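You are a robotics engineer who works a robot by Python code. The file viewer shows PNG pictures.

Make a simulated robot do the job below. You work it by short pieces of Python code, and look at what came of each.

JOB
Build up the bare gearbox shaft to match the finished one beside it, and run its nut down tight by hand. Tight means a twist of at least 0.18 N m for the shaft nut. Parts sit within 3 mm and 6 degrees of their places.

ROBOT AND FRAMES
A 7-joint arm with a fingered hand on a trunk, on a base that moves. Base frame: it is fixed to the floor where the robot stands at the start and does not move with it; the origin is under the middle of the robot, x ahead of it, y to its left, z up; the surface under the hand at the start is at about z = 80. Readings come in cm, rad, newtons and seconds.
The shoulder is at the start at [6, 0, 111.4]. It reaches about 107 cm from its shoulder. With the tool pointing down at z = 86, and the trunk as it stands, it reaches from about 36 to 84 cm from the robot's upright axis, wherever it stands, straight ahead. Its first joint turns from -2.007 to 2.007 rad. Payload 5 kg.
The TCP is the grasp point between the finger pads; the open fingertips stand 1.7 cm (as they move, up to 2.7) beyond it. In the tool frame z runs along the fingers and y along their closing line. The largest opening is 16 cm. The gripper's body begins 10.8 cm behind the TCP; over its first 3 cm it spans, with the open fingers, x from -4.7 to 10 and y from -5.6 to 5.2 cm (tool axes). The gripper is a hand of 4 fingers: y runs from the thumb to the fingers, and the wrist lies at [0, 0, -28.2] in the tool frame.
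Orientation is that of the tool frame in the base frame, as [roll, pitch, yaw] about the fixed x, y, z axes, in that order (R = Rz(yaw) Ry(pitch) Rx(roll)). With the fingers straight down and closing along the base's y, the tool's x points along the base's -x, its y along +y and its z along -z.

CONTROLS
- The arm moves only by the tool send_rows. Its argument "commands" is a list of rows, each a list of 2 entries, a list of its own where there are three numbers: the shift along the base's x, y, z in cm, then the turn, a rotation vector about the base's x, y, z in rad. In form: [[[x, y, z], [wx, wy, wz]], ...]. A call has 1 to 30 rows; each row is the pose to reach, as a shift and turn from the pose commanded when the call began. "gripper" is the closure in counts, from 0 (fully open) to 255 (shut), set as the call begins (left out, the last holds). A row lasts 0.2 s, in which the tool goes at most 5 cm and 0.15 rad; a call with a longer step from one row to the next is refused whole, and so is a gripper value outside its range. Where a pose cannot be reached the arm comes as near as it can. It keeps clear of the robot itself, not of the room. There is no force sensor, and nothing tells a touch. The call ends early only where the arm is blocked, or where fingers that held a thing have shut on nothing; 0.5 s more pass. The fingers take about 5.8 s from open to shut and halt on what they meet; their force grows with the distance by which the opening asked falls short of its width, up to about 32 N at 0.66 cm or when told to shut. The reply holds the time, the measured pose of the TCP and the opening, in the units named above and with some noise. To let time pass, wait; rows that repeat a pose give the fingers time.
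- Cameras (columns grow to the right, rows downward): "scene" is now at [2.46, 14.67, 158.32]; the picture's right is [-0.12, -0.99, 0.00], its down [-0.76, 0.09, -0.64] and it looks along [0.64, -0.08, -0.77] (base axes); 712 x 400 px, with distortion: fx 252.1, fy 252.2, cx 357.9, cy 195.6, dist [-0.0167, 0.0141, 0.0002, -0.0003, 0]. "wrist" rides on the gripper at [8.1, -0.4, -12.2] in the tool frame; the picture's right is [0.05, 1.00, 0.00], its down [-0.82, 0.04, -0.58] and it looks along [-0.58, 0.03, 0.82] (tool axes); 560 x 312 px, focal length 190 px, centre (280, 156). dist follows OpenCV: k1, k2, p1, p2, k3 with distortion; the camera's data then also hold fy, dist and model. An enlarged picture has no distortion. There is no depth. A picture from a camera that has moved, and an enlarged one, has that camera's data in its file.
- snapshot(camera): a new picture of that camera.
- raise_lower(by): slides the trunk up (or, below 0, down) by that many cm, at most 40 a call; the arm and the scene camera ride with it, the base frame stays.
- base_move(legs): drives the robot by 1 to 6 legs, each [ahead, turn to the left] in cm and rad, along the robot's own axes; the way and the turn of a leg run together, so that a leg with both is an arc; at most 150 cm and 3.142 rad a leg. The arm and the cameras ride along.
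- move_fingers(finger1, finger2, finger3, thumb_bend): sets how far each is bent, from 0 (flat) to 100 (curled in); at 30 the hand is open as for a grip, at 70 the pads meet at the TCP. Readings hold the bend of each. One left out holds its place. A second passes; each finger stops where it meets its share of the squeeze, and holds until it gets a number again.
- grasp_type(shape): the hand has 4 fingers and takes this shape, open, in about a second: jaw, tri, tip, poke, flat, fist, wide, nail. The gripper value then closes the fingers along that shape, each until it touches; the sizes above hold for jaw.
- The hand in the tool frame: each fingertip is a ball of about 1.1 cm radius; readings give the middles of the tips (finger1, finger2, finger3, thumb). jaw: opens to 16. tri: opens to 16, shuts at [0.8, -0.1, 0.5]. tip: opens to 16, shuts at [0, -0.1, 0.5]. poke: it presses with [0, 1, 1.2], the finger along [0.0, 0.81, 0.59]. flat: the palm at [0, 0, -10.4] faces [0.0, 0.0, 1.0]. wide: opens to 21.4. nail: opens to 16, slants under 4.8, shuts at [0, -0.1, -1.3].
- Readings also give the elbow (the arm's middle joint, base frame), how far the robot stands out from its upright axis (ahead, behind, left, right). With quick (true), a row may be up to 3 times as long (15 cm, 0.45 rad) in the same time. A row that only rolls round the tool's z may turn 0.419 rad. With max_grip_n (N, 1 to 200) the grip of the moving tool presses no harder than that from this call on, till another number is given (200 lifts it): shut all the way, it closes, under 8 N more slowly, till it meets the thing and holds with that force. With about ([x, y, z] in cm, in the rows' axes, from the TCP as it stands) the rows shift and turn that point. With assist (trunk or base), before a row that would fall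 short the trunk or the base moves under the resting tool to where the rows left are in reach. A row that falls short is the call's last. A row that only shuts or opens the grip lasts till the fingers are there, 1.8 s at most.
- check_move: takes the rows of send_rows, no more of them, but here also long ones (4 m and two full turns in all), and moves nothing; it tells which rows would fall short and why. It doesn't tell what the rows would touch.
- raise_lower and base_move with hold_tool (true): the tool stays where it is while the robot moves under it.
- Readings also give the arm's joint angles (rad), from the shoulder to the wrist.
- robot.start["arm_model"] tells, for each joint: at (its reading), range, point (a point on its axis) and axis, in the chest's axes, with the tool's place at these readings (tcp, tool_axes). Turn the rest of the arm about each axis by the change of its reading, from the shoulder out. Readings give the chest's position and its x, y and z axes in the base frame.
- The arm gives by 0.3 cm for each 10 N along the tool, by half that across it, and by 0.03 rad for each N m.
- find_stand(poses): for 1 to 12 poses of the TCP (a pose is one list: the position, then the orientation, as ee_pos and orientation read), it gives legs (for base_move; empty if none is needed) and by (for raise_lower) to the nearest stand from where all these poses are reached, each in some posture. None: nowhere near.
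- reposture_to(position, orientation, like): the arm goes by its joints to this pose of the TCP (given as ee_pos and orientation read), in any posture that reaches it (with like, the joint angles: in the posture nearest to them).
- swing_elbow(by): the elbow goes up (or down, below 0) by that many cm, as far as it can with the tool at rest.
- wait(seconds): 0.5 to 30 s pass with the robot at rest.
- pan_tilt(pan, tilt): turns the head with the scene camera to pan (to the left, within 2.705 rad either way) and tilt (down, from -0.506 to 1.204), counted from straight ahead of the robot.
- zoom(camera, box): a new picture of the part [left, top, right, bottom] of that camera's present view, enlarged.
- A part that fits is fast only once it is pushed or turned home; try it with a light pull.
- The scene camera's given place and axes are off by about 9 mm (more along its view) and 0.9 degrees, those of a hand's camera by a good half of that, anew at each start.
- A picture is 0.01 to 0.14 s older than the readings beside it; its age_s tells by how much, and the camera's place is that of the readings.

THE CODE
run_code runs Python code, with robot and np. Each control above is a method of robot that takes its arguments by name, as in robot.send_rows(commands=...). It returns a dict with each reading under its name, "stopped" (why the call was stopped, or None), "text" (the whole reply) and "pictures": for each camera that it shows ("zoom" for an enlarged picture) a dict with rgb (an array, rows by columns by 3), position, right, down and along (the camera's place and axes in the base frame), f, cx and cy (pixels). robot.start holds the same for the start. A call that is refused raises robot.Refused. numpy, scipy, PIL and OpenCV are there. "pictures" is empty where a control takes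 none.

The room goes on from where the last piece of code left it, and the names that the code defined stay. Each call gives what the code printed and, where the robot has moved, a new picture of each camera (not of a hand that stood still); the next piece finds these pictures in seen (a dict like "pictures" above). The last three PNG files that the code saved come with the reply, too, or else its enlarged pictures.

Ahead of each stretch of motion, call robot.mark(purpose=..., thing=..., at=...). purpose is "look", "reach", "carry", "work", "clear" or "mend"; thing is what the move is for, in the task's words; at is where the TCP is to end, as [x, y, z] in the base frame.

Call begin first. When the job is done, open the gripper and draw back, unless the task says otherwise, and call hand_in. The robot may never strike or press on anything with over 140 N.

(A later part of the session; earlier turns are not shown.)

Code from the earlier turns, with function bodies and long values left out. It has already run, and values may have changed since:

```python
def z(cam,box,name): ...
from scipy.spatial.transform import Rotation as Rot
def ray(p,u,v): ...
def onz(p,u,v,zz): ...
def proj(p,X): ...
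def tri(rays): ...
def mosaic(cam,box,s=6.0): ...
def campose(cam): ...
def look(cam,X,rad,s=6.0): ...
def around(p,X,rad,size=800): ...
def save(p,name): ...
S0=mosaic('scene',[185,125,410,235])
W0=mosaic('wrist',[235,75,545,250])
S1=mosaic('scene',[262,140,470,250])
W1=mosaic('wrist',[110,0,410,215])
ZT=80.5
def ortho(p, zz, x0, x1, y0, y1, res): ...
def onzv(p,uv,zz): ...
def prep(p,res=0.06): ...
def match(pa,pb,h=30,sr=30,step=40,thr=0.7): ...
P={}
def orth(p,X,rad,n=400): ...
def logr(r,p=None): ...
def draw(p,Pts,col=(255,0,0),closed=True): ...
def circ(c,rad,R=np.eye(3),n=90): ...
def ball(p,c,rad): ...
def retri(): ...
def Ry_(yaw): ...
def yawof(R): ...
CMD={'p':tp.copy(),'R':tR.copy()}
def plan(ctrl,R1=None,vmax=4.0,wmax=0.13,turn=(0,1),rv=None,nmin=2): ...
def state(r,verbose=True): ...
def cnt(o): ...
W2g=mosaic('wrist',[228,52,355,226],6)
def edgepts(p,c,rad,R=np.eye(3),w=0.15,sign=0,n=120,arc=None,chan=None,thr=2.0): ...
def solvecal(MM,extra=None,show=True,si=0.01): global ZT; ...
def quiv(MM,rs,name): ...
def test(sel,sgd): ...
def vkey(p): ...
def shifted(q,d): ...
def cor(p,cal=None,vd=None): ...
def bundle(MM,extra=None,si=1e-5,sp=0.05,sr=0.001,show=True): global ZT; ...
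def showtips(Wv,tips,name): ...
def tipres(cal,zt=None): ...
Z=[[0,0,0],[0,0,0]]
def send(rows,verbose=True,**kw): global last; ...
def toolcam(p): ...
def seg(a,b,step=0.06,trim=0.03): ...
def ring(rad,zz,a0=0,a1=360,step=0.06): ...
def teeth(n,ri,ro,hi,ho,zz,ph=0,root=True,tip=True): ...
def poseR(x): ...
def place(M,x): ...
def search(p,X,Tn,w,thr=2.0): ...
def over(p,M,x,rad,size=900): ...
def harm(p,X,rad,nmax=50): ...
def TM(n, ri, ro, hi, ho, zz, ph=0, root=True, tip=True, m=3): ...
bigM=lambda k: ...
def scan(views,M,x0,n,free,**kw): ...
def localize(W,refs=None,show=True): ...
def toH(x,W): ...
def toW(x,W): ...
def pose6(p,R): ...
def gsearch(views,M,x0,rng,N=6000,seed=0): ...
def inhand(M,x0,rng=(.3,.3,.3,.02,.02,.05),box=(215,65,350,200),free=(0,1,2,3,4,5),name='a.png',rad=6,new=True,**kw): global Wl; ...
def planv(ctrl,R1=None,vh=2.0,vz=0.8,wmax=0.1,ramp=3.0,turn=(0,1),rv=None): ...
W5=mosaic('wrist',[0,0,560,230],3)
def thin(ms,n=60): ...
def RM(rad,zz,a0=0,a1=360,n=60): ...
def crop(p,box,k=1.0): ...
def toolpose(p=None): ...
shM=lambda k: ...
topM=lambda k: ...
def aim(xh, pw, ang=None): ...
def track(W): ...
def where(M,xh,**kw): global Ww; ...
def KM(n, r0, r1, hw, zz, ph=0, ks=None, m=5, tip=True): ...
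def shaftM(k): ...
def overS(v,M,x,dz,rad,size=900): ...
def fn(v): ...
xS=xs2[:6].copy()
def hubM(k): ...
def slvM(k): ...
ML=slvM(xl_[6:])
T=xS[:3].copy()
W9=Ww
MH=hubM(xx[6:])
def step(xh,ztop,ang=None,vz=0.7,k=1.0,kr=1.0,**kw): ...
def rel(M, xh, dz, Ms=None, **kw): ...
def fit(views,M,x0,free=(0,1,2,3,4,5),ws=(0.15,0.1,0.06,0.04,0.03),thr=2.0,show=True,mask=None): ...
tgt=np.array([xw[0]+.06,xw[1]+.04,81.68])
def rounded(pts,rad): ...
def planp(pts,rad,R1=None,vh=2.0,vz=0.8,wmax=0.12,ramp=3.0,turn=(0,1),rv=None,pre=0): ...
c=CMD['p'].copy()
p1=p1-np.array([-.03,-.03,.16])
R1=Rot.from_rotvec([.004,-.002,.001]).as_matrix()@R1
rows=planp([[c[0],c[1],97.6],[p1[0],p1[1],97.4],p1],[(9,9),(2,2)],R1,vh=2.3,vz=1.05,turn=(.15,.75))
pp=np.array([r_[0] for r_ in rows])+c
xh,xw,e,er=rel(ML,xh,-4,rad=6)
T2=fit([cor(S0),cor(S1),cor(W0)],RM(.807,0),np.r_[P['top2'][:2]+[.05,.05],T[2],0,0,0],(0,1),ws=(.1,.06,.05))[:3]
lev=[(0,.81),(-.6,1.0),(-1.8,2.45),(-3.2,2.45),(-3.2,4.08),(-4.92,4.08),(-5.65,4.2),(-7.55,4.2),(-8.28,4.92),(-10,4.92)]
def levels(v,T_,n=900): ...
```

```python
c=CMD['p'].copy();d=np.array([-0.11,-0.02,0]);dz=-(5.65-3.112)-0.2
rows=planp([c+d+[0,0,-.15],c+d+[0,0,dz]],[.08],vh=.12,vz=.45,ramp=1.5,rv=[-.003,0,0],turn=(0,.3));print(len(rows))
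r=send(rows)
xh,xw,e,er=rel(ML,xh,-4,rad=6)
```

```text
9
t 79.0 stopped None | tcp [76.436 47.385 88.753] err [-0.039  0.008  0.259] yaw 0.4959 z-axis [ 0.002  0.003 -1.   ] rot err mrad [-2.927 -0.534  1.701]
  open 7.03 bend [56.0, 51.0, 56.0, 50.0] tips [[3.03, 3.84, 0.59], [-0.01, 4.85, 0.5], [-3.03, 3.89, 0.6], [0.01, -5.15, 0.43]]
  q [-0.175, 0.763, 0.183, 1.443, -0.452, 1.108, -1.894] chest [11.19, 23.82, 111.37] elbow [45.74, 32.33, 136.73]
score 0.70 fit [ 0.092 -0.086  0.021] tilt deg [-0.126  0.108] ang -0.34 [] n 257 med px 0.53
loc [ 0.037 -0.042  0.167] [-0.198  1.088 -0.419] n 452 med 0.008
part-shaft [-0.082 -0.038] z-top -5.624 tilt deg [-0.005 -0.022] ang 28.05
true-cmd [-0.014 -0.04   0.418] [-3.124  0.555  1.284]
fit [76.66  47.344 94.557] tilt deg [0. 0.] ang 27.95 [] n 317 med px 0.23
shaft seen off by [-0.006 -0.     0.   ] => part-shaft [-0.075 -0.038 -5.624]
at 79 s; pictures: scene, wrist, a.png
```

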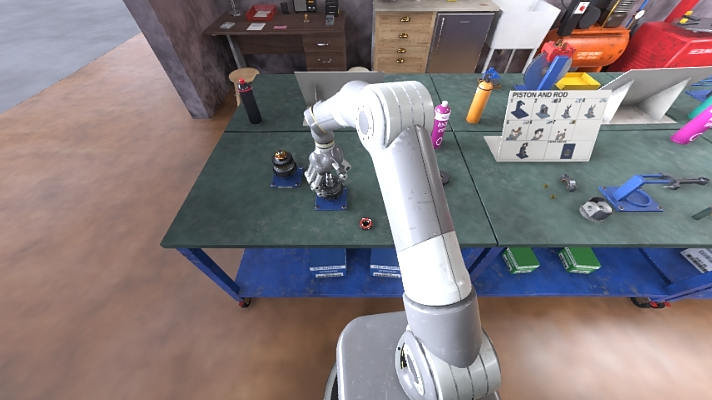

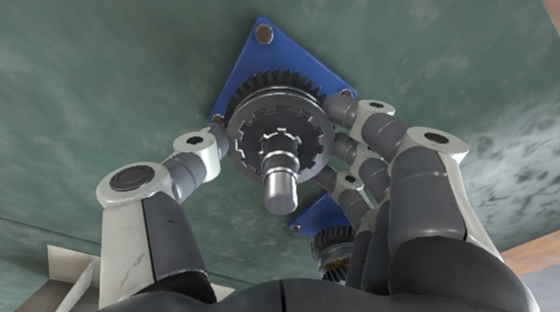

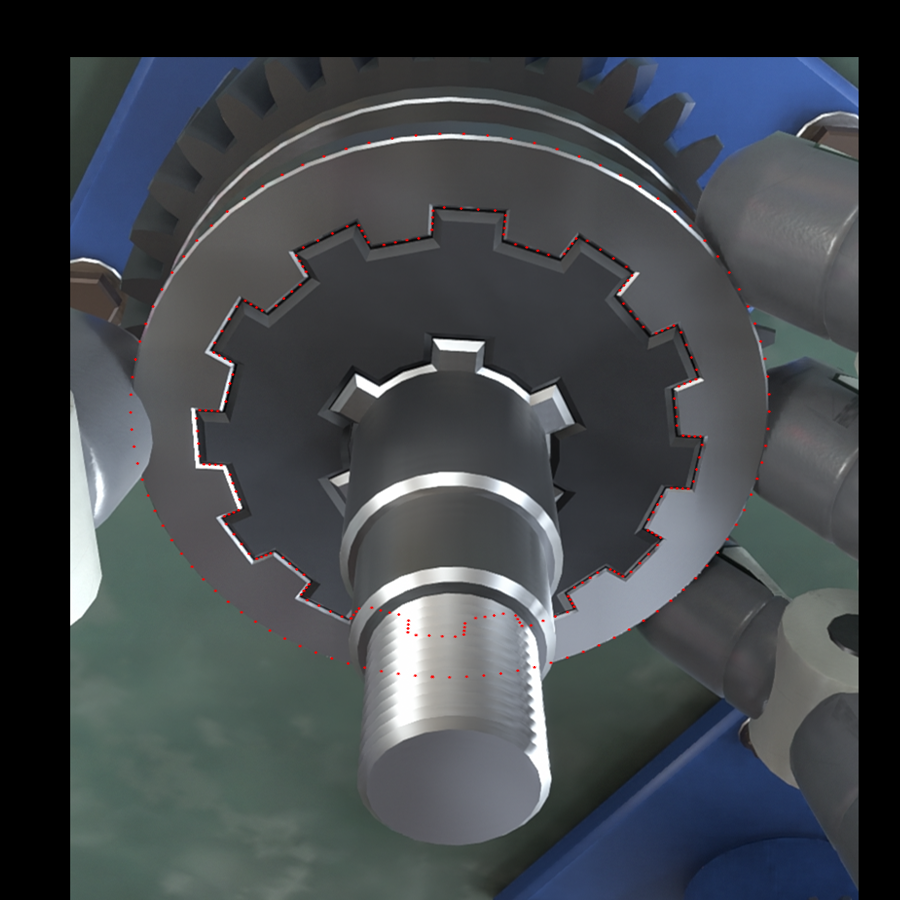

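```python
G2=P['small'];q=cor(W2g)
I=harm(q,G2,3.85);F=np.fft.fft(I[:,0]);n2=np.abs(F[10:60]).argmax()+10;ph=-np.angle(F[n2])/n2;print(n2,np.degrees(ph))
smM=lambda k:np.vstack([TM(n2,3.72,k[0],3.3,1.5,0,root=False),RM(k[1],0,n=60)])
vv=[cor(v) for v in (W2g,W5,W9,W0)]
xg_=fit(vv,smM,np.r_[G2,0,0,ph,4.08,1.42],(0,1,2,5,6,7),ws=(.08,.06,.05,.04,.03),thr=1.2);MG=smM(xg_[6:]);xG=xg_[:6].copy()
save(np.hstack([over(v,MG,xG,5.5,500) for v in vv[:3]]),'b.png')
assert np.linalg.norm(xG[:3]-G2)<0.3
c=CMD['p'].copy()
robot.mark(purpose='clear',thing='sleeve',at=[c[0],c[1],98])
r=send([Z],gripper=cnt(9.8))
tgt=[xG[0]+.1,xG[1]+.08,85.5]
rows=plan([[c[0],c[1],100],[c[0],c[1]+1,103],[xG[0],xG[1]+8,101],[xG[0],xG[1],92],tgt],Ry_(0.3),vmax=4.2)
pp=np.array([r_[0] for r_ in rows])+CMD['p'];print(pp[:7]);assert all(p[2]>97.0 for p in pp if 37<p[1]<44) and r['opening']>9
print(robot.check_move(commands=rows)['text'])
robot.mark(purpose='reach',thing='small gear',at=[xG[0],xG[1],81.9])
r=send(rows)
Wq=mosaic('wrist',[270,120,290,140],6)
xh,xw,e,er=where(MG,toH(xG,Wq),rng=(.3,.3,.3,.0,.0,.03),free=(0,1,2,5),rad=5.5);print(xw)
```

```text
30 0.9172872338340841
fit [85.044  1.537 82.346] tilt deg [0. 0.] ang 0.08 [4.047 1.366] n 886 med px 0.70
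t 80.4 stopped None | tcp [76.519 47.249 88.622] err [ 0.044 -0.128  0.128] yaw 0.4948 z-axis [ 0.002  0.001 -1.   ] rot err mrad [-5.255 -0.379  0.581]
  open 9.83 bend [45.0, 45.0, 45.0, 46.0] tips [[3.03, 6.04, 0.58], [0.06, 5.97, 0.65], [-3.06, 6.02, 0.68], [0.02, -6.15, 0.38]]
  q [-0.175, 0.764, 0.182, 1.445, -0.454, 1.105, -1.892] chest [11.2, 23.82, 111.36] elbow [45.74, 32.6, 136.33]
[[76.476 47.378 89.153]
 [76.485 47.356 91.13 ]
 [76.61  46.879 94.377]
 [77.145 44.572 97.45 ]
 [77.929 41.011 98.928]
 [78.743 37.189 99.506]
 [79.546 33.319 99.612]]
every row is in reach
fingertips at the last pose, as now bent (base frame): [[80.5, 6.5, 85.0], [83.4, 7.4, 85.0], [86.3, 8.3, 84.9], [87.0, -4.3, 85.2]]
t 84.3 stopped None | tcp [85.08   1.54  85.561] err [-0.064 -0.077  0.061] yaw 0.3013 z-axis [-0.002 -0.003 -1.   ] rot err mrad [-2.773  2.217  1.321]
  open 9.84 bend [45.0, 45.0, 45.0, 46.0] tips [[3.03, 6.04, 0.58], [0.06, 5.97, 0.65], [-3.06, 6.02, 0.68], [0.02, -6.15, 0.38]]
  q [0.429, 1.012, 0.063, 1.044, -0.419, 1.281, -2.519] chest [11.19, 23.88, 111.35] elbow [49.99, 12.4, 128.52]
score 0.31 fit [ 0.108  0.008 -3.302] tilt deg [ 0.114 -0.168] ang -20.21 [] n 170 med px 0.61
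loc [-0.097 -0.001  0.129] [ 0.602  0.437 -0.482] n 233 med 0.004
part-shaft [  8.405 -45.769] z-top -12.170 tilt deg [0.035 0.025] ang -2.97
true-cmd [-0.165 -0.074  0.189] [-2.17   2.654  0.84 ]
[85.071  1.575 82.386  0.001  0.    -0.052]
at 84 s; pictures: scene, wrist, b.png, a.png
```

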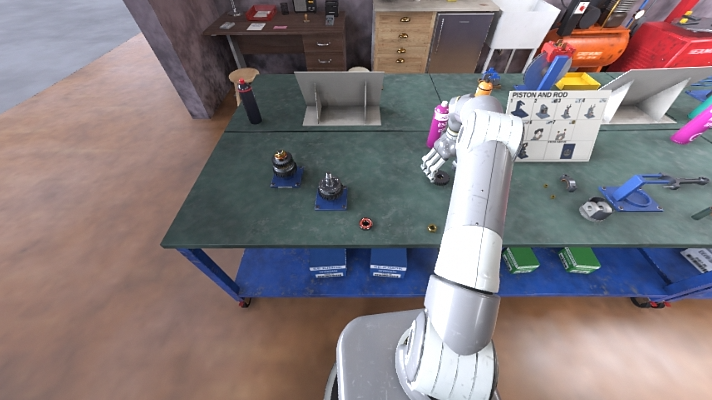

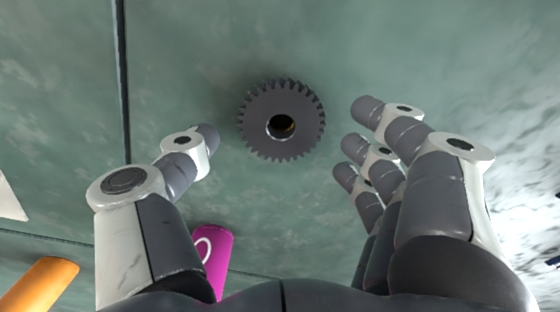

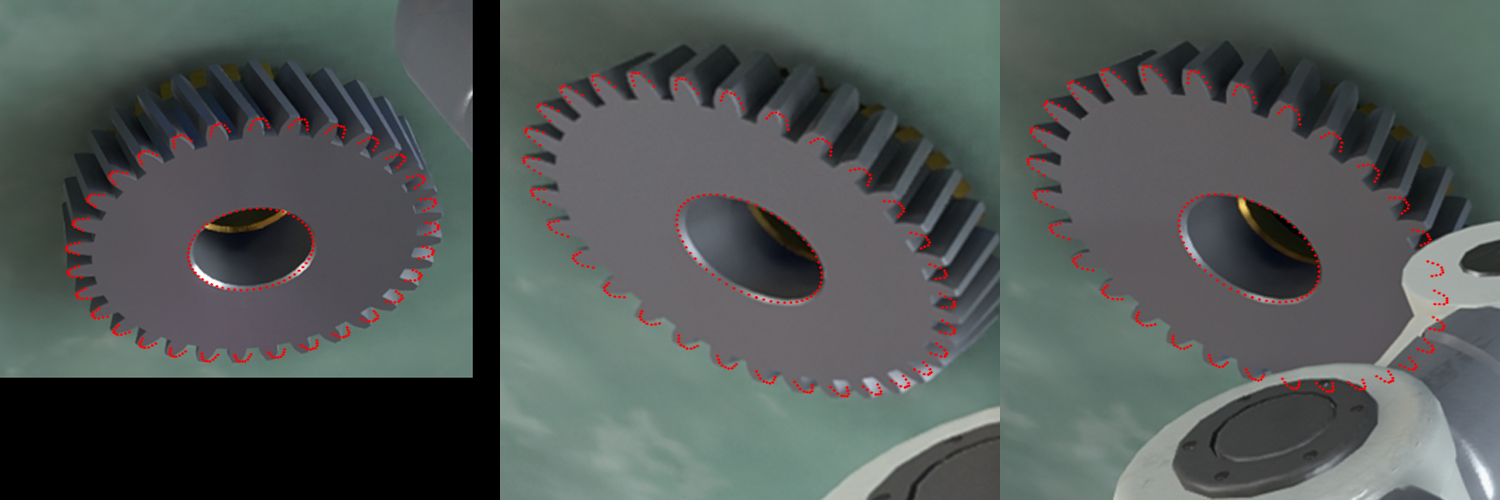

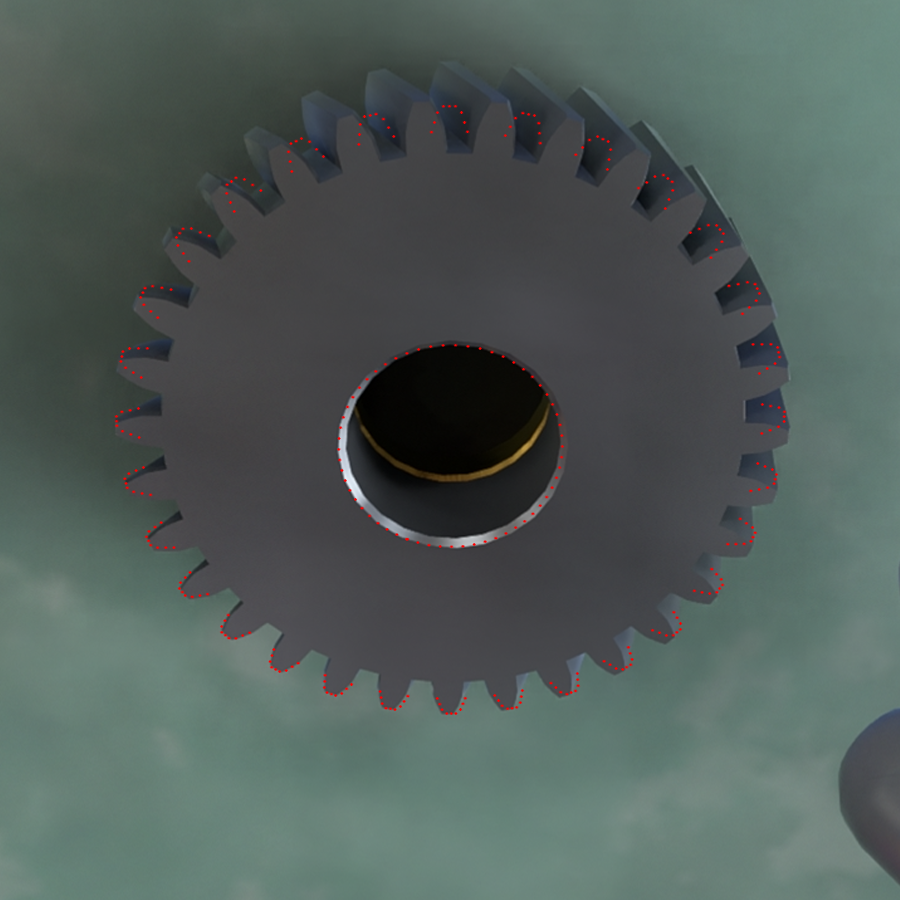

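```python
n2=31
smM=lambda k:np.vstack([TM(31,3.72,k[0],k[2],k[3],0,root=False),RM(k[1],0,n=60)])
vv=[cor(v) for v in (Wl,W2g,W5,W9)]
xg_=fit(vv,smM,np.r_[xw[:3],0,0,xw[5]+np.radians(24-.3),4.09,1.42,3.2,1.4],(0,1,2,5,6,7,8,9),ws=(.06,.05,.04,.03),thr=1.2);MG=smM(xg_[6:]);xG=xg_[:6].copy()
save(np.hstack([over(v,MG,xG,5.5,500) for v in vv[:3]]),'b.png')
xh=toH(xG,Ww)
tgt=np.array([xG[0]+.13,xG[1]+.08,81.72])
r=send(plan([tgt],vmax=1.5))
r=send([Z],gripper=255)
xh=inhand(MG,np.r_[0,0,.45,0,0,xh[5]],rad=6.5)
```

```text
fit [85.043  1.594 82.37 ] tilt deg [0. 0.] ang 19.85 [4.084 1.396 3.436 1.315] n 1235 med px 0.26
t 85.5 stopped None | tcp [85.095  1.65  81.964] err [-0.078 -0.024  0.244] yaw 0.3035 z-axis [-0.001 -0.001 -1.   ] rot err mrad [-0.842  1.29   3.531]
  open 9.84 bend [45.0, 45.0, 45.0, 46.0] tips [[3.03, 6.04, 0.58], [0.06, 5.97, 0.65], [-3.06, 6.02, 0.68], [0.02, -6.15, 0.38]]
  q [0.429, 1.066, 0.068, 1.04, -0.407, 1.22, -2.492] chest [11.16, 23.87, 111.35] elbow [50.75, 12.43, 126.49]
t 88.1 stopped None | tcp [85.122  1.645 81.963] err [-0.051 -0.029  0.243] yaw 0.3019 z-axis [-0.002  0.001 -1.   ] rot err mrad [0.577 1.898 1.908]
  open 6.7 bend [56.0, 51.0, 57.0, 51.0] tips [[2.98, 3.82, 0.62], [-0.05, 4.82, 0.6], [-2.98, 3.61, 0.58], [-0.01, -5.02, 0.46]]
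  q [0.429, 1.066, 0.068, 1.038, -0.407, 1.222, -2.492] chest [11.19, 23.87, 111.35] elbow [50.79, 12.17, 126.7]
score 0.56 fit [-0.106 -0.043  0.409] tilt deg [-0.062 -0.061] ang 2.67 [] n 313 med px 0.15
at 88 s; pictures: scene, wrist, b.png, a.png
```

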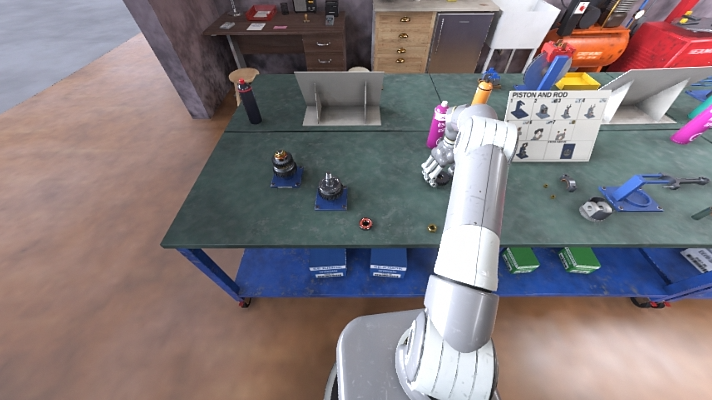

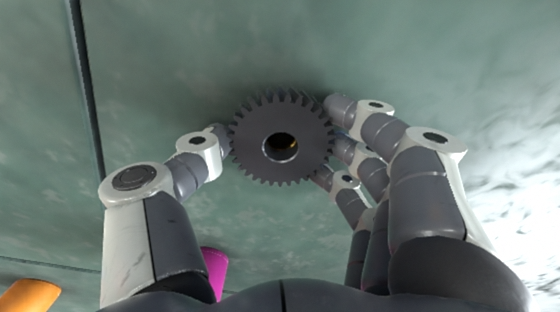

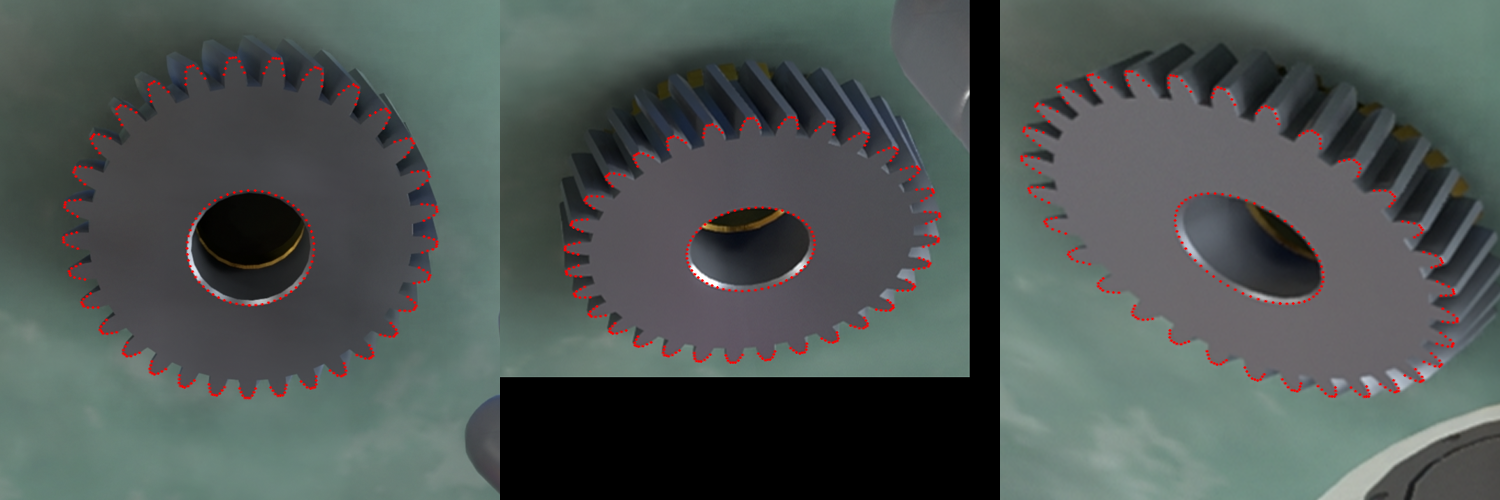

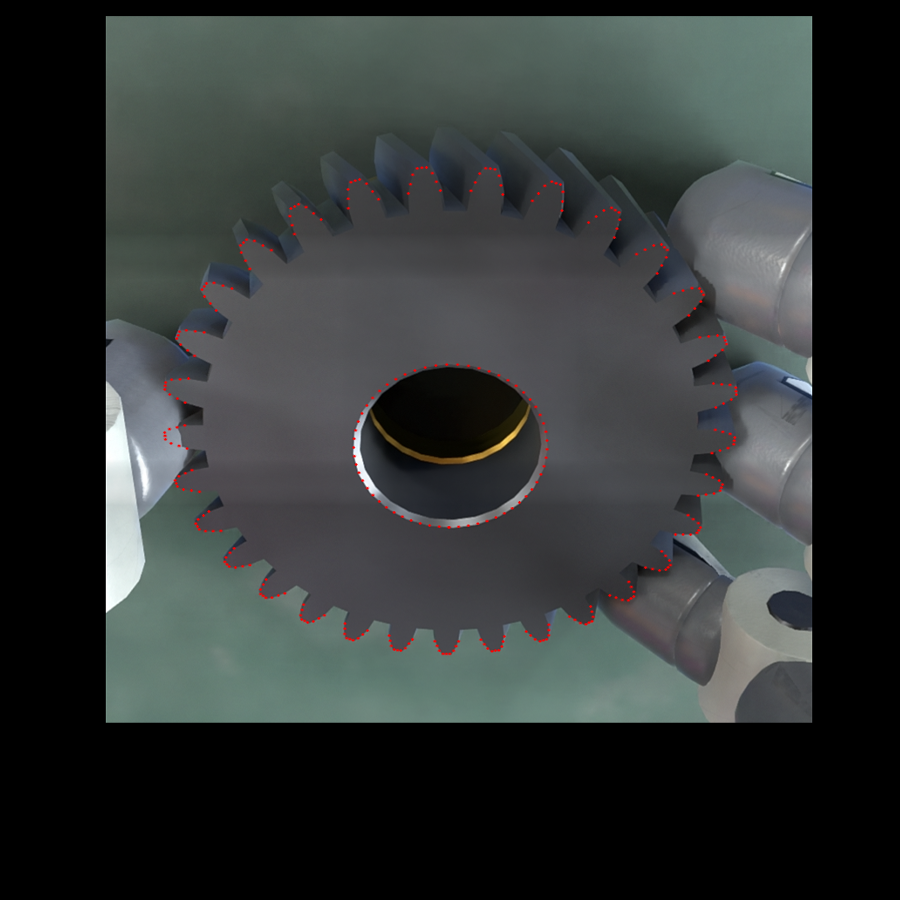

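```python
c=CMD['p'].copy()
p1,R1=aim(xh,[T[0],T[1],T[2]+2.4+0.6]);p1=p1-np.array([0,0,.19]);R1=Rot.from_rotvec([.005,-.001,0]).as_matrix()@R1
rows=planv([[c[0],c[1],87.5],[80.5,26,99.3],p1],R1,vh=2.3,vz=0.9,turn=(.2,.9),ramp=2.5);pp=np.array([r_[0] for r_ in rows])+c;print(len(rows),pp[::2],np.abs(np.diff(pp,axis=0)).max(0))
assert all(p[2]>96.5 for p in pp if 39<p[1])
robot.mark(purpose='carry',thing='small gear',at=[p1[0],p1[1],90.9])
r=send(rows)
xh,xw,e,er=where(MG,xh,rad=6)
```

```text
30 [[85.171  1.683 81.91 ]
 [85.064  2.243 83.407]
 [84.773  3.765 85.201]
 [84.375  5.858 86.903]
 [83.902  8.355 88.517]
 [83.369 11.178 90.043]
 [82.785 14.286 91.479]
 [82.154 17.662 92.816]
 [81.477 21.299 94.039]
 [80.756 25.199 95.127]
 [79.991 29.365 96.046]
 [79.185 33.788 96.748]
 [78.348 38.431 97.171]
 [77.499 43.189 97.241]
 [76.835 46.955 97.005]] [0.425 2.384 0.931]
t 94.5 stopped None | tcp [76.85  47.494 97.019] err [0.096 0.077 0.062] yaw 0.3016 z-axis [-0.001  0.005 -1.   ] rot err mrad [-0.943  1.043  1.579]
  open 6.69 bend [56.0, 51.0, 57.0, 51.0] tips [[2.97, 3.8, 0.65], [-0.05, 4.81, 0.75], [-2.98, 3.61, 0.58], [-0.01, -5.02, 0.46]]
  q [-0.206, 0.668, 0.134, 1.374, -0.452, 1.299, -1.806] chest [11.23, 23.91, 111.38] elbow [43.09, 32.0, 139.27]
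score 0.49 fit [-0.107 -0.043  0.368] tilt deg [-0.187 -0.285] ang 2.83 [] n 302 med px 0.23
loc [-0.06  -0.113  0.092] [-0.409 -0.051 -1.556] n 1136 med 0.006
part-shaft [ 0.04  -0.054] z-top 2.921 tilt deg [ 0.157 -0.251] ang 20.02
true-cmd [ 0.041 -0.052  0.153] [-1.351  0.993  0.022]
at 95 s; pictures: scene, wrist, a.png
```

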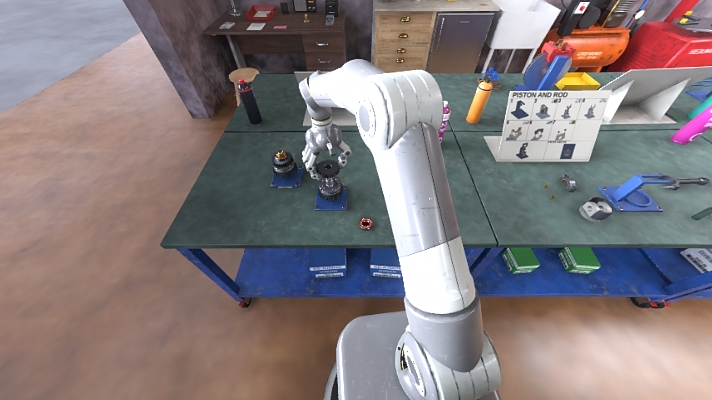

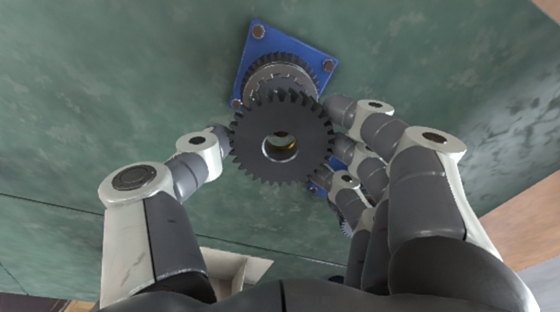

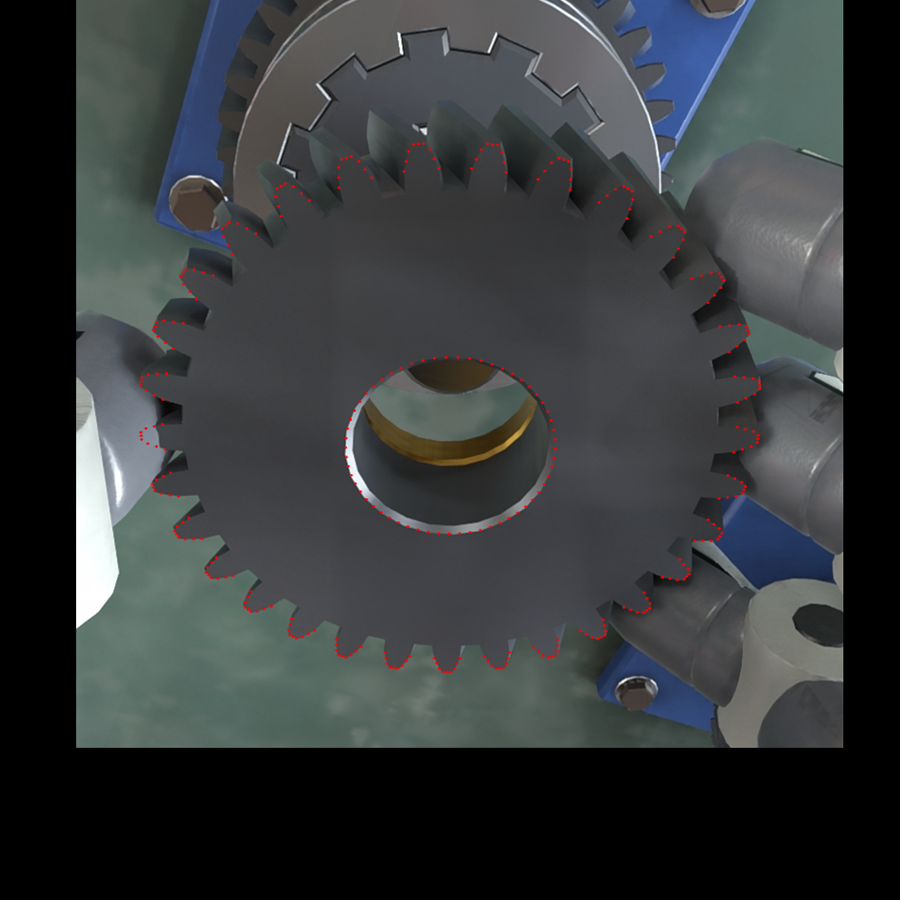

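```python
r=step(xh,-3.2-0.2,None,vz=0.55,kr=0.6)
xh,xw,e,er=rel(MG,xh,-2.5,rad=6)
```

```text
move [-0.042  0.053 -6.322] [-3.273  4.786  0.007]
t 97.4 stopped None | tcp [76.844 47.493 90.967] err [0.132 0.024 0.332] yaw 0.3002 z-axis [ 0.     0.003 -1.   ] rot err mrad [ 0.626 -5.451  0.233]
  open 6.69 bend [56.0, 51.0, 57.0, 51.0] tips [[2.97, 3.8, 0.65], [-0.02, 4.81, 0.57], [-2.98, 3.61, 0.58], [-0.01, -5.02, 0.46]]
  q [-0.202, 0.74, 0.14, 1.419, -0.424, 1.159, -1.745] chest [11.19, 23.89, 111.39] elbow [44.84, 32.81, 137.33]
score 0.40 fit [-0.105 -0.045  0.375] tilt deg [-0.235  0.029] ang 2.86 [] n 286 med px 0.19
loc [-0.077 -0.086  0.055] [ 1.273  2.115 -0.12 ] n 751 med 0.006
part-shaft [-0.01   0.003] z-top -3.171 tilt deg [0.016 0.06 ] ang 20.06
true-cmd [ 0.03  -0.047  0.375] [ 1.899 -3.336  0.109]
fit [76.66  47.339 94.557] tilt deg [0. 0.] ang 27.95 [] n 200 med px 0.26
shaft seen off by [-0.006 -0.005  0.   ] => part-shaft [-0.004  0.008 -3.171]
at 97 s; pictures: scene, wrist, a.png
```

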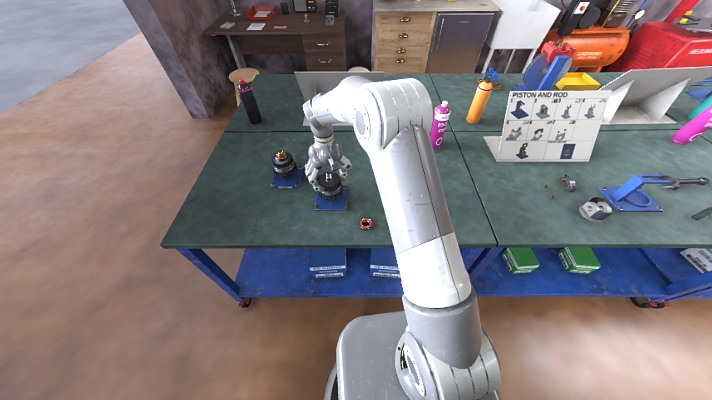

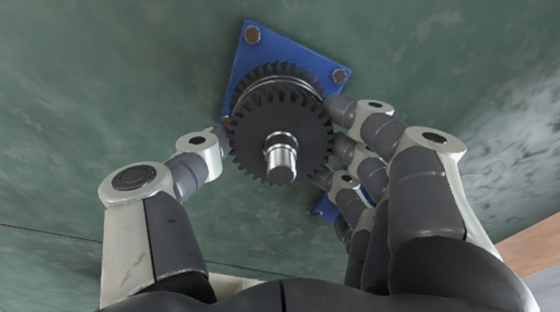

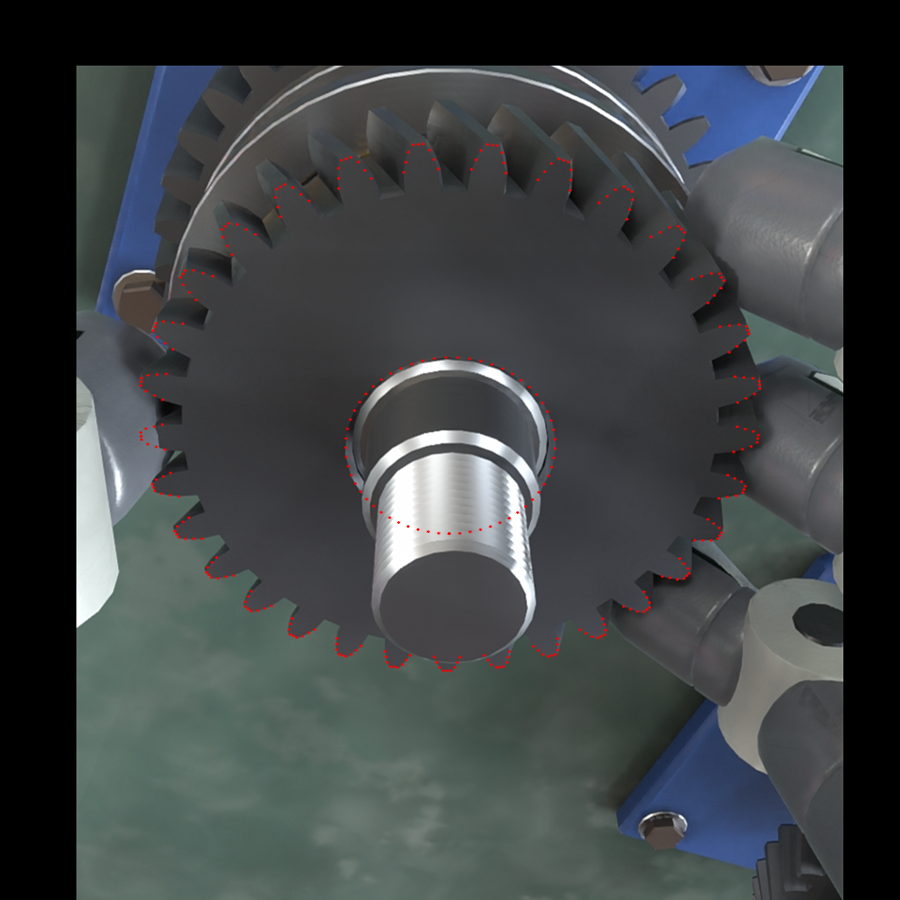

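```python
c=CMD['p'].copy();B=P['bearing']+[.03,0,0]
robot.mark(purpose='clear',thing='small gear',at=[c[0],c[1],97.5])
r=send([Z],gripper=cnt(9.3))
tgt=[B[0]+.05,B[1]+.05,84.8]
rows=plan([[c[0],c[1],100],[c[0],c[1],101.5],[B[0],B[1],101],[B[0],B[1],93],tgt],Ry_(0.3),vmax=3.6)
pp=np.array([r_[0] for r_ in rows])+CMD['p'];print(pp);assert all(p[2]>96.8 for p in pp if 2<np.linalg.norm(p[:2]-T[:2])<9) and r['opening']>8.8
robot.mark(purpose='reach',thing='bearing',at=[B[0],B[1],81.8])
r=send(rows)
Wl=mosaic('wrist',[235,75,330,170],6);Ww=mosaic('wrist',[0,0,560,230],3);localize(Ww);e,er=track(Ww)
save(np.hstack([orth(cor(v),np.r_[B[:2],ZT+1.4],3,800) for v in (Wl,W1)]),'a.png')
```

```text
t 98.7 stopped None | tcp [76.731 47.464 90.804] err [ 0.019 -0.006  0.169] yaw 0.3011 z-axis [-0.001  0.004 -1.   ] rot err mrad [ 1.781 -4.591  1.076]
  open 9.45 bend [47.0, 47.0, 47.0, 47.0] tips [[3.0, 5.78, 0.68], [0.05, 5.72, 0.65], [-3.03, 5.68, 0.67], [0.01, -6.08, 0.39]]
  q [-0.202, 0.742, 0.14, 1.419, -0.422, 1.155, -1.745] chest [11.18, 23.89, 111.38] elbow [45.16, 33.03, 137.13]
[[76.712 47.469 91.211]
 [76.693 47.451 92.937]
 [76.416 47.181 95.781]
 [74.965 45.767 98.469]
 [72.593 43.455 99.32 ]
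 [70.138 41.064 98.983]
 [67.81  38.795 97.84 ]
 [65.765 36.803 95.918]
 [64.246 35.323 93.214]
 [63.443 34.541 89.962]
 [63.235 34.338 87.102]
 [63.222 34.325 85.376]
 [63.225 34.328 84.8  ]]
t 101.8 stopped None | tcp [63.146 34.286 84.967] err [-0.078 -0.042  0.167] yaw 0.3009 z-axis [ 0.001 -0.001 -1.   ] rot err mrad [-1.23  -0.663  0.937]
  open 9.47 bend [47.0, 47.0, 47.0, 46.0] tips [[3.0, 5.78, 0.68], [0.05, 5.72, 0.65], [-3.03, 5.68, 0.67], [0.01, -6.08, 0.39]]
  q [-0.028, 0.501, 0.131, 2.056, -0.29, 0.688, -1.737] chest [11.16, 23.88, 111.38] elbow [39.23, 27.09, 143.38]
loc [ 0.005 -0.044  0.01 ] [0.933 2.045 0.434] n 312 med 0.007
true-cmd [-0.1   -0.072  0.165] [-0.296  1.381  1.372]
at 102 s; pictures: scene, wrist, a.png
```

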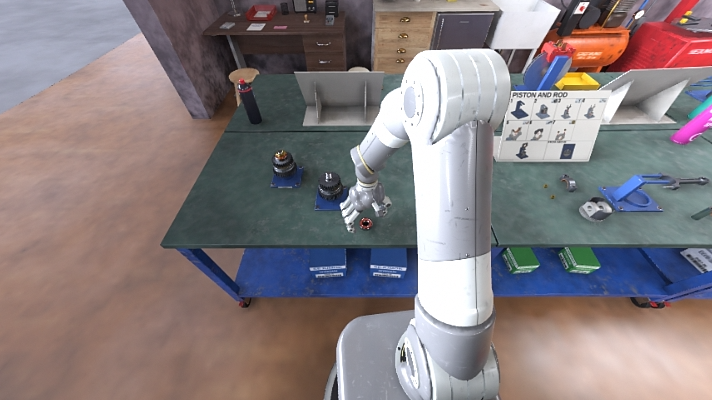

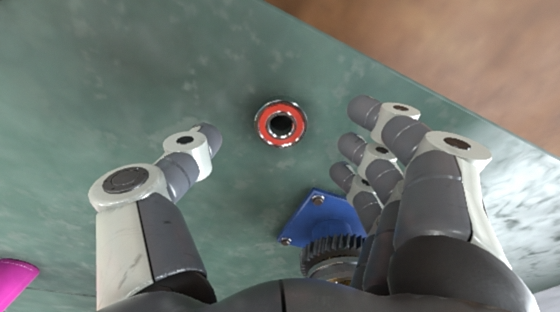

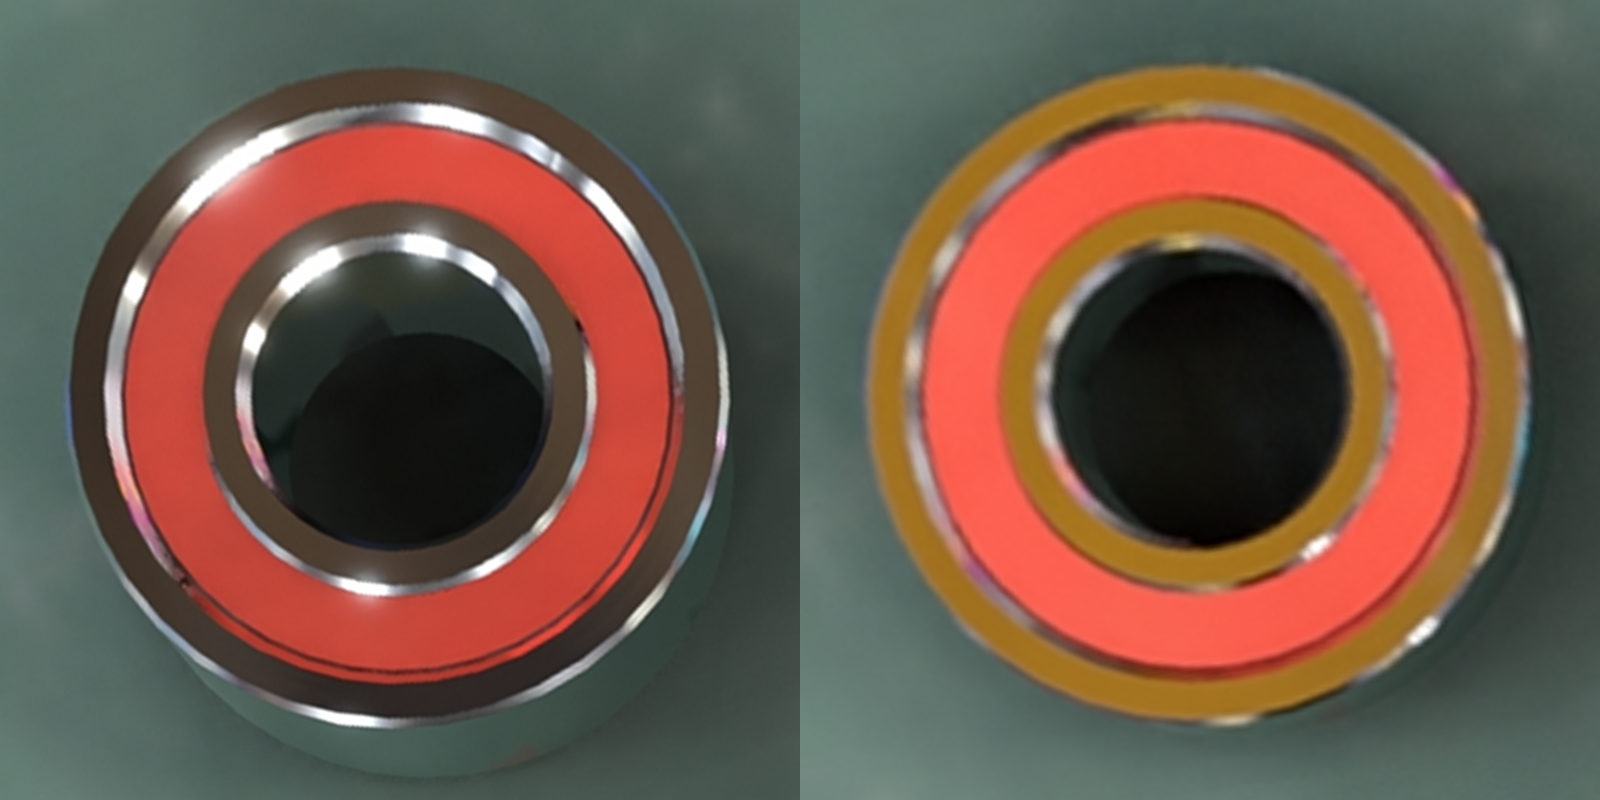

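```python
def brM(k):
    c=k[4]
    return np.vstack([RM(k[0],0,n=40),RM(k[1],0,n=50),RM(k[2],0,n=70),RM(k[3],0,n=80),RM(k[0]-c,-c,-70,70,20),RM(k[1]+c,-c,110,250,25),RM(k[2]-c,-c,-70,70,30),RM(k[3]+c,-c,110,250,35)])
xb_=fit([cor(Wl)],brM,np.r_[B[0]+.06,B[1]+.04,ZT+1.4,0,0,0.3,1.17,1.43,2.16,2.43,.07],(0,1,6,7,8,9,10),ws=(.04,.03,.02,.02),thr=1.2);MR=brM(xb_[6:]);xB=xb_[:6].copy()
fit([cor(v) for v in (Wl,W1,S1,W5)],MR[:240],xB,(0,1,2),ws=(.04,.03))
tgt=np.array([xB[0]+.09,xB[1]+.06,81.5])
r=send(plan([tgt+[0,0,2],tgt],vmax=0.95),gripper=cnt(6.0))
x1=inhand(MR,np.r_[0,0,-.4,0,0,0],rng=(.3,.3,.2,0,0,0),free=(0,1,2),name=None,box=(225,85,340,190))
r=send([Z],gripper=255,max_grip_n=16)
xh=inhand(MR,x1,rng=(.3,.3,.2,.03,.03,0),free=(0,1,2,3,4),rad=4.5,box=(225,85,340,190))
```

```text
fit [63.233 34.319 81.371] tilt deg [0. 0.] ang 17.19 [1.189 1.441 2.179 2.437 0.061] n 312 med px 0.24
fit [63.231 34.32  81.382] tilt deg [0. 0.] ang 17.19 [] n 910 med px 0.49
t 103.4 stopped None | tcp [63.303 34.404 81.951] err [-0.02   0.025  0.451] yaw 0.3008 z-axis [ 0.001  0.002 -1.   ] rot err mrad [ 1.976 -1.201  0.805]
  open 5.92 bend [55.0, 56.0, 56.0, 55.0] tips [[2.98, 3.99, 0.63], [-0.04, 3.88, 0.53], [-3.05, 3.87, 0.59], [0.03, -4.17, 0.41]]
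  q [-0.031, 0.569, 0.126, 2.053, -0.284, 0.613, -1.703] chest [11.14, 23.88, 111.39] elbow [41.34, 27.49, 141.94]
score 0.88 fit [ 0.002 -0.008 -0.538] tilt deg [0. 0.] ang 0.00 [] n 319 med px 0.24
t 107.1 stopped None | tcp [63.277 34.421 81.833] err [-0.047  0.043  0.333] yaw 0.3022 z-axis [-0.001  0.001 -1.   ] rot err mrad [0.889 0.671 2.206]
  open 3.32 bend [67.0, 58.0, 72.0, 59.0] tips [[3.02, 1.78, 0.57], [0.03, 3.44, 0.57], [-2.93, 0.63, 0.55], [0.09, -3.31, 0.21]]
  q [-0.035, 0.569, 0.124, 2.051, -0.286, 0.613, -1.702] chest [11.15, 23.89, 111.38] elbow [41.02, 27.51, 142.02]
score 0.75 fit [-0.172  0.099 -0.491] tilt deg [-0.549  0.055] ang 0.00 [] n 292 med px 0.32
at 107 s; pictures: scene, wrist, a.png
```

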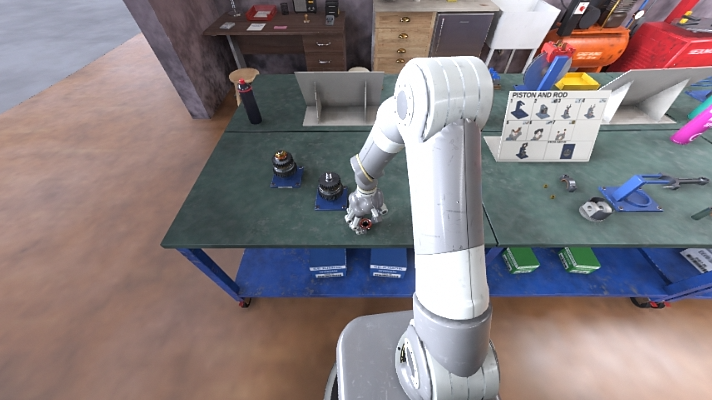

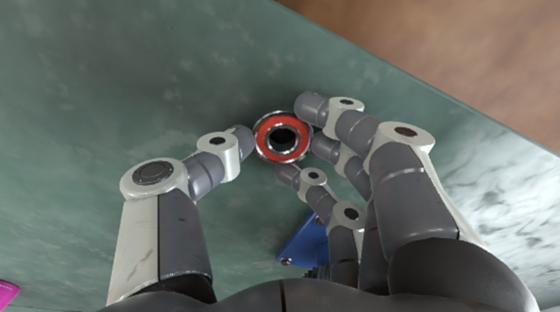

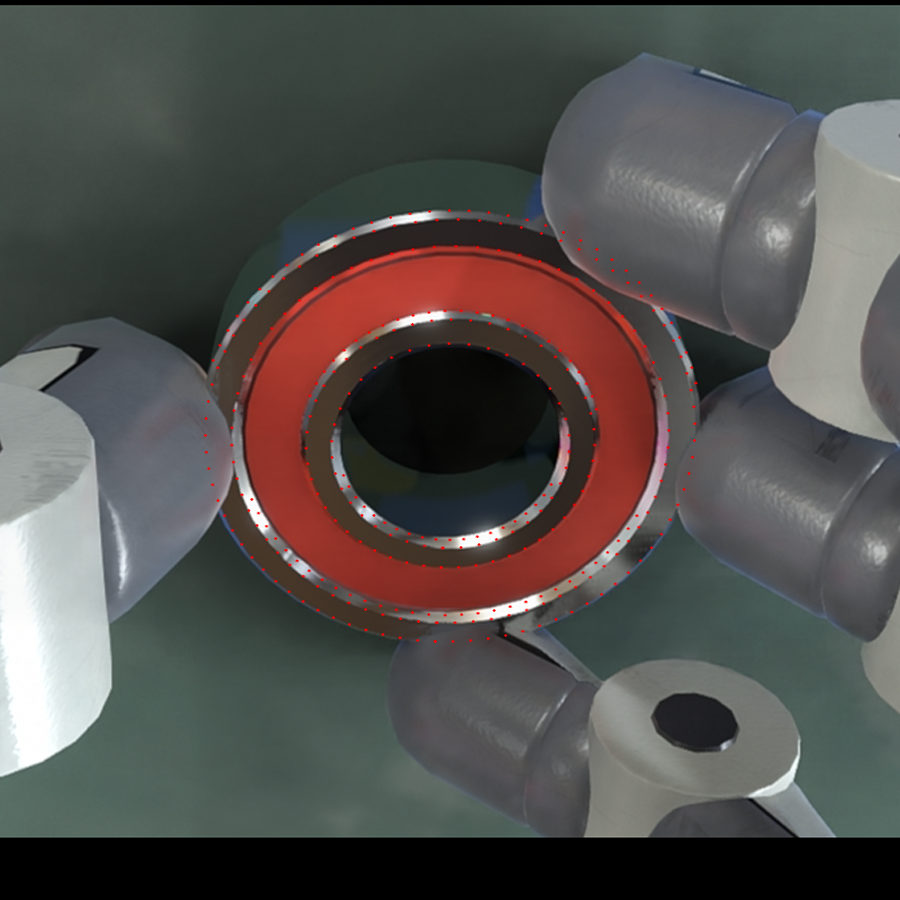

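```python
robot.mark(purpose='carry',thing='bearing',at=[T[0],T[1],93.2])
r=send(planv([CMD['p']+[0,0,1.1]],vz=0.3,ramp=1.5))
xh=inhand(MR,xh,rng=(.4,.4,.5,.1,.1,0),free=(0,1,2,3,4),rad=4.5,box=(225,85,340,190))
save(around(look('scene',[63.3,34.3,82],6),[63.3,34.3,82],6),'b.png')
```

```text
t 108.7 stopped None | tcp [63.321 34.333 82.774] err [-0.002 -0.046  0.174] yaw 0.3002 z-axis [ 0.001  0.001 -1.   ] rot err mrad [ 0.621 -0.885  0.225]
  open 3.26 bend [67.0, 58.0, 71.0, 59.0] tips [[3.02, 1.78, 0.57], [0.03, 3.44, 0.57], [-3.01, 0.67, 0.46], [0.09, -3.31, 0.21]]
  q [-0.031, 0.55, 0.127, 2.049, -0.291, 0.639, -1.71] chest [11.18, 23.88, 111.38] elbow [40.56, 27.24, 142.28]
score 0.76 fit [-0.165  0.099 -0.507] tilt deg [-0.908  0.498] ang 0.00 [] n 297 med px 0.28
at 109 s; pictures: scene, wrist, a.png, b.png
```

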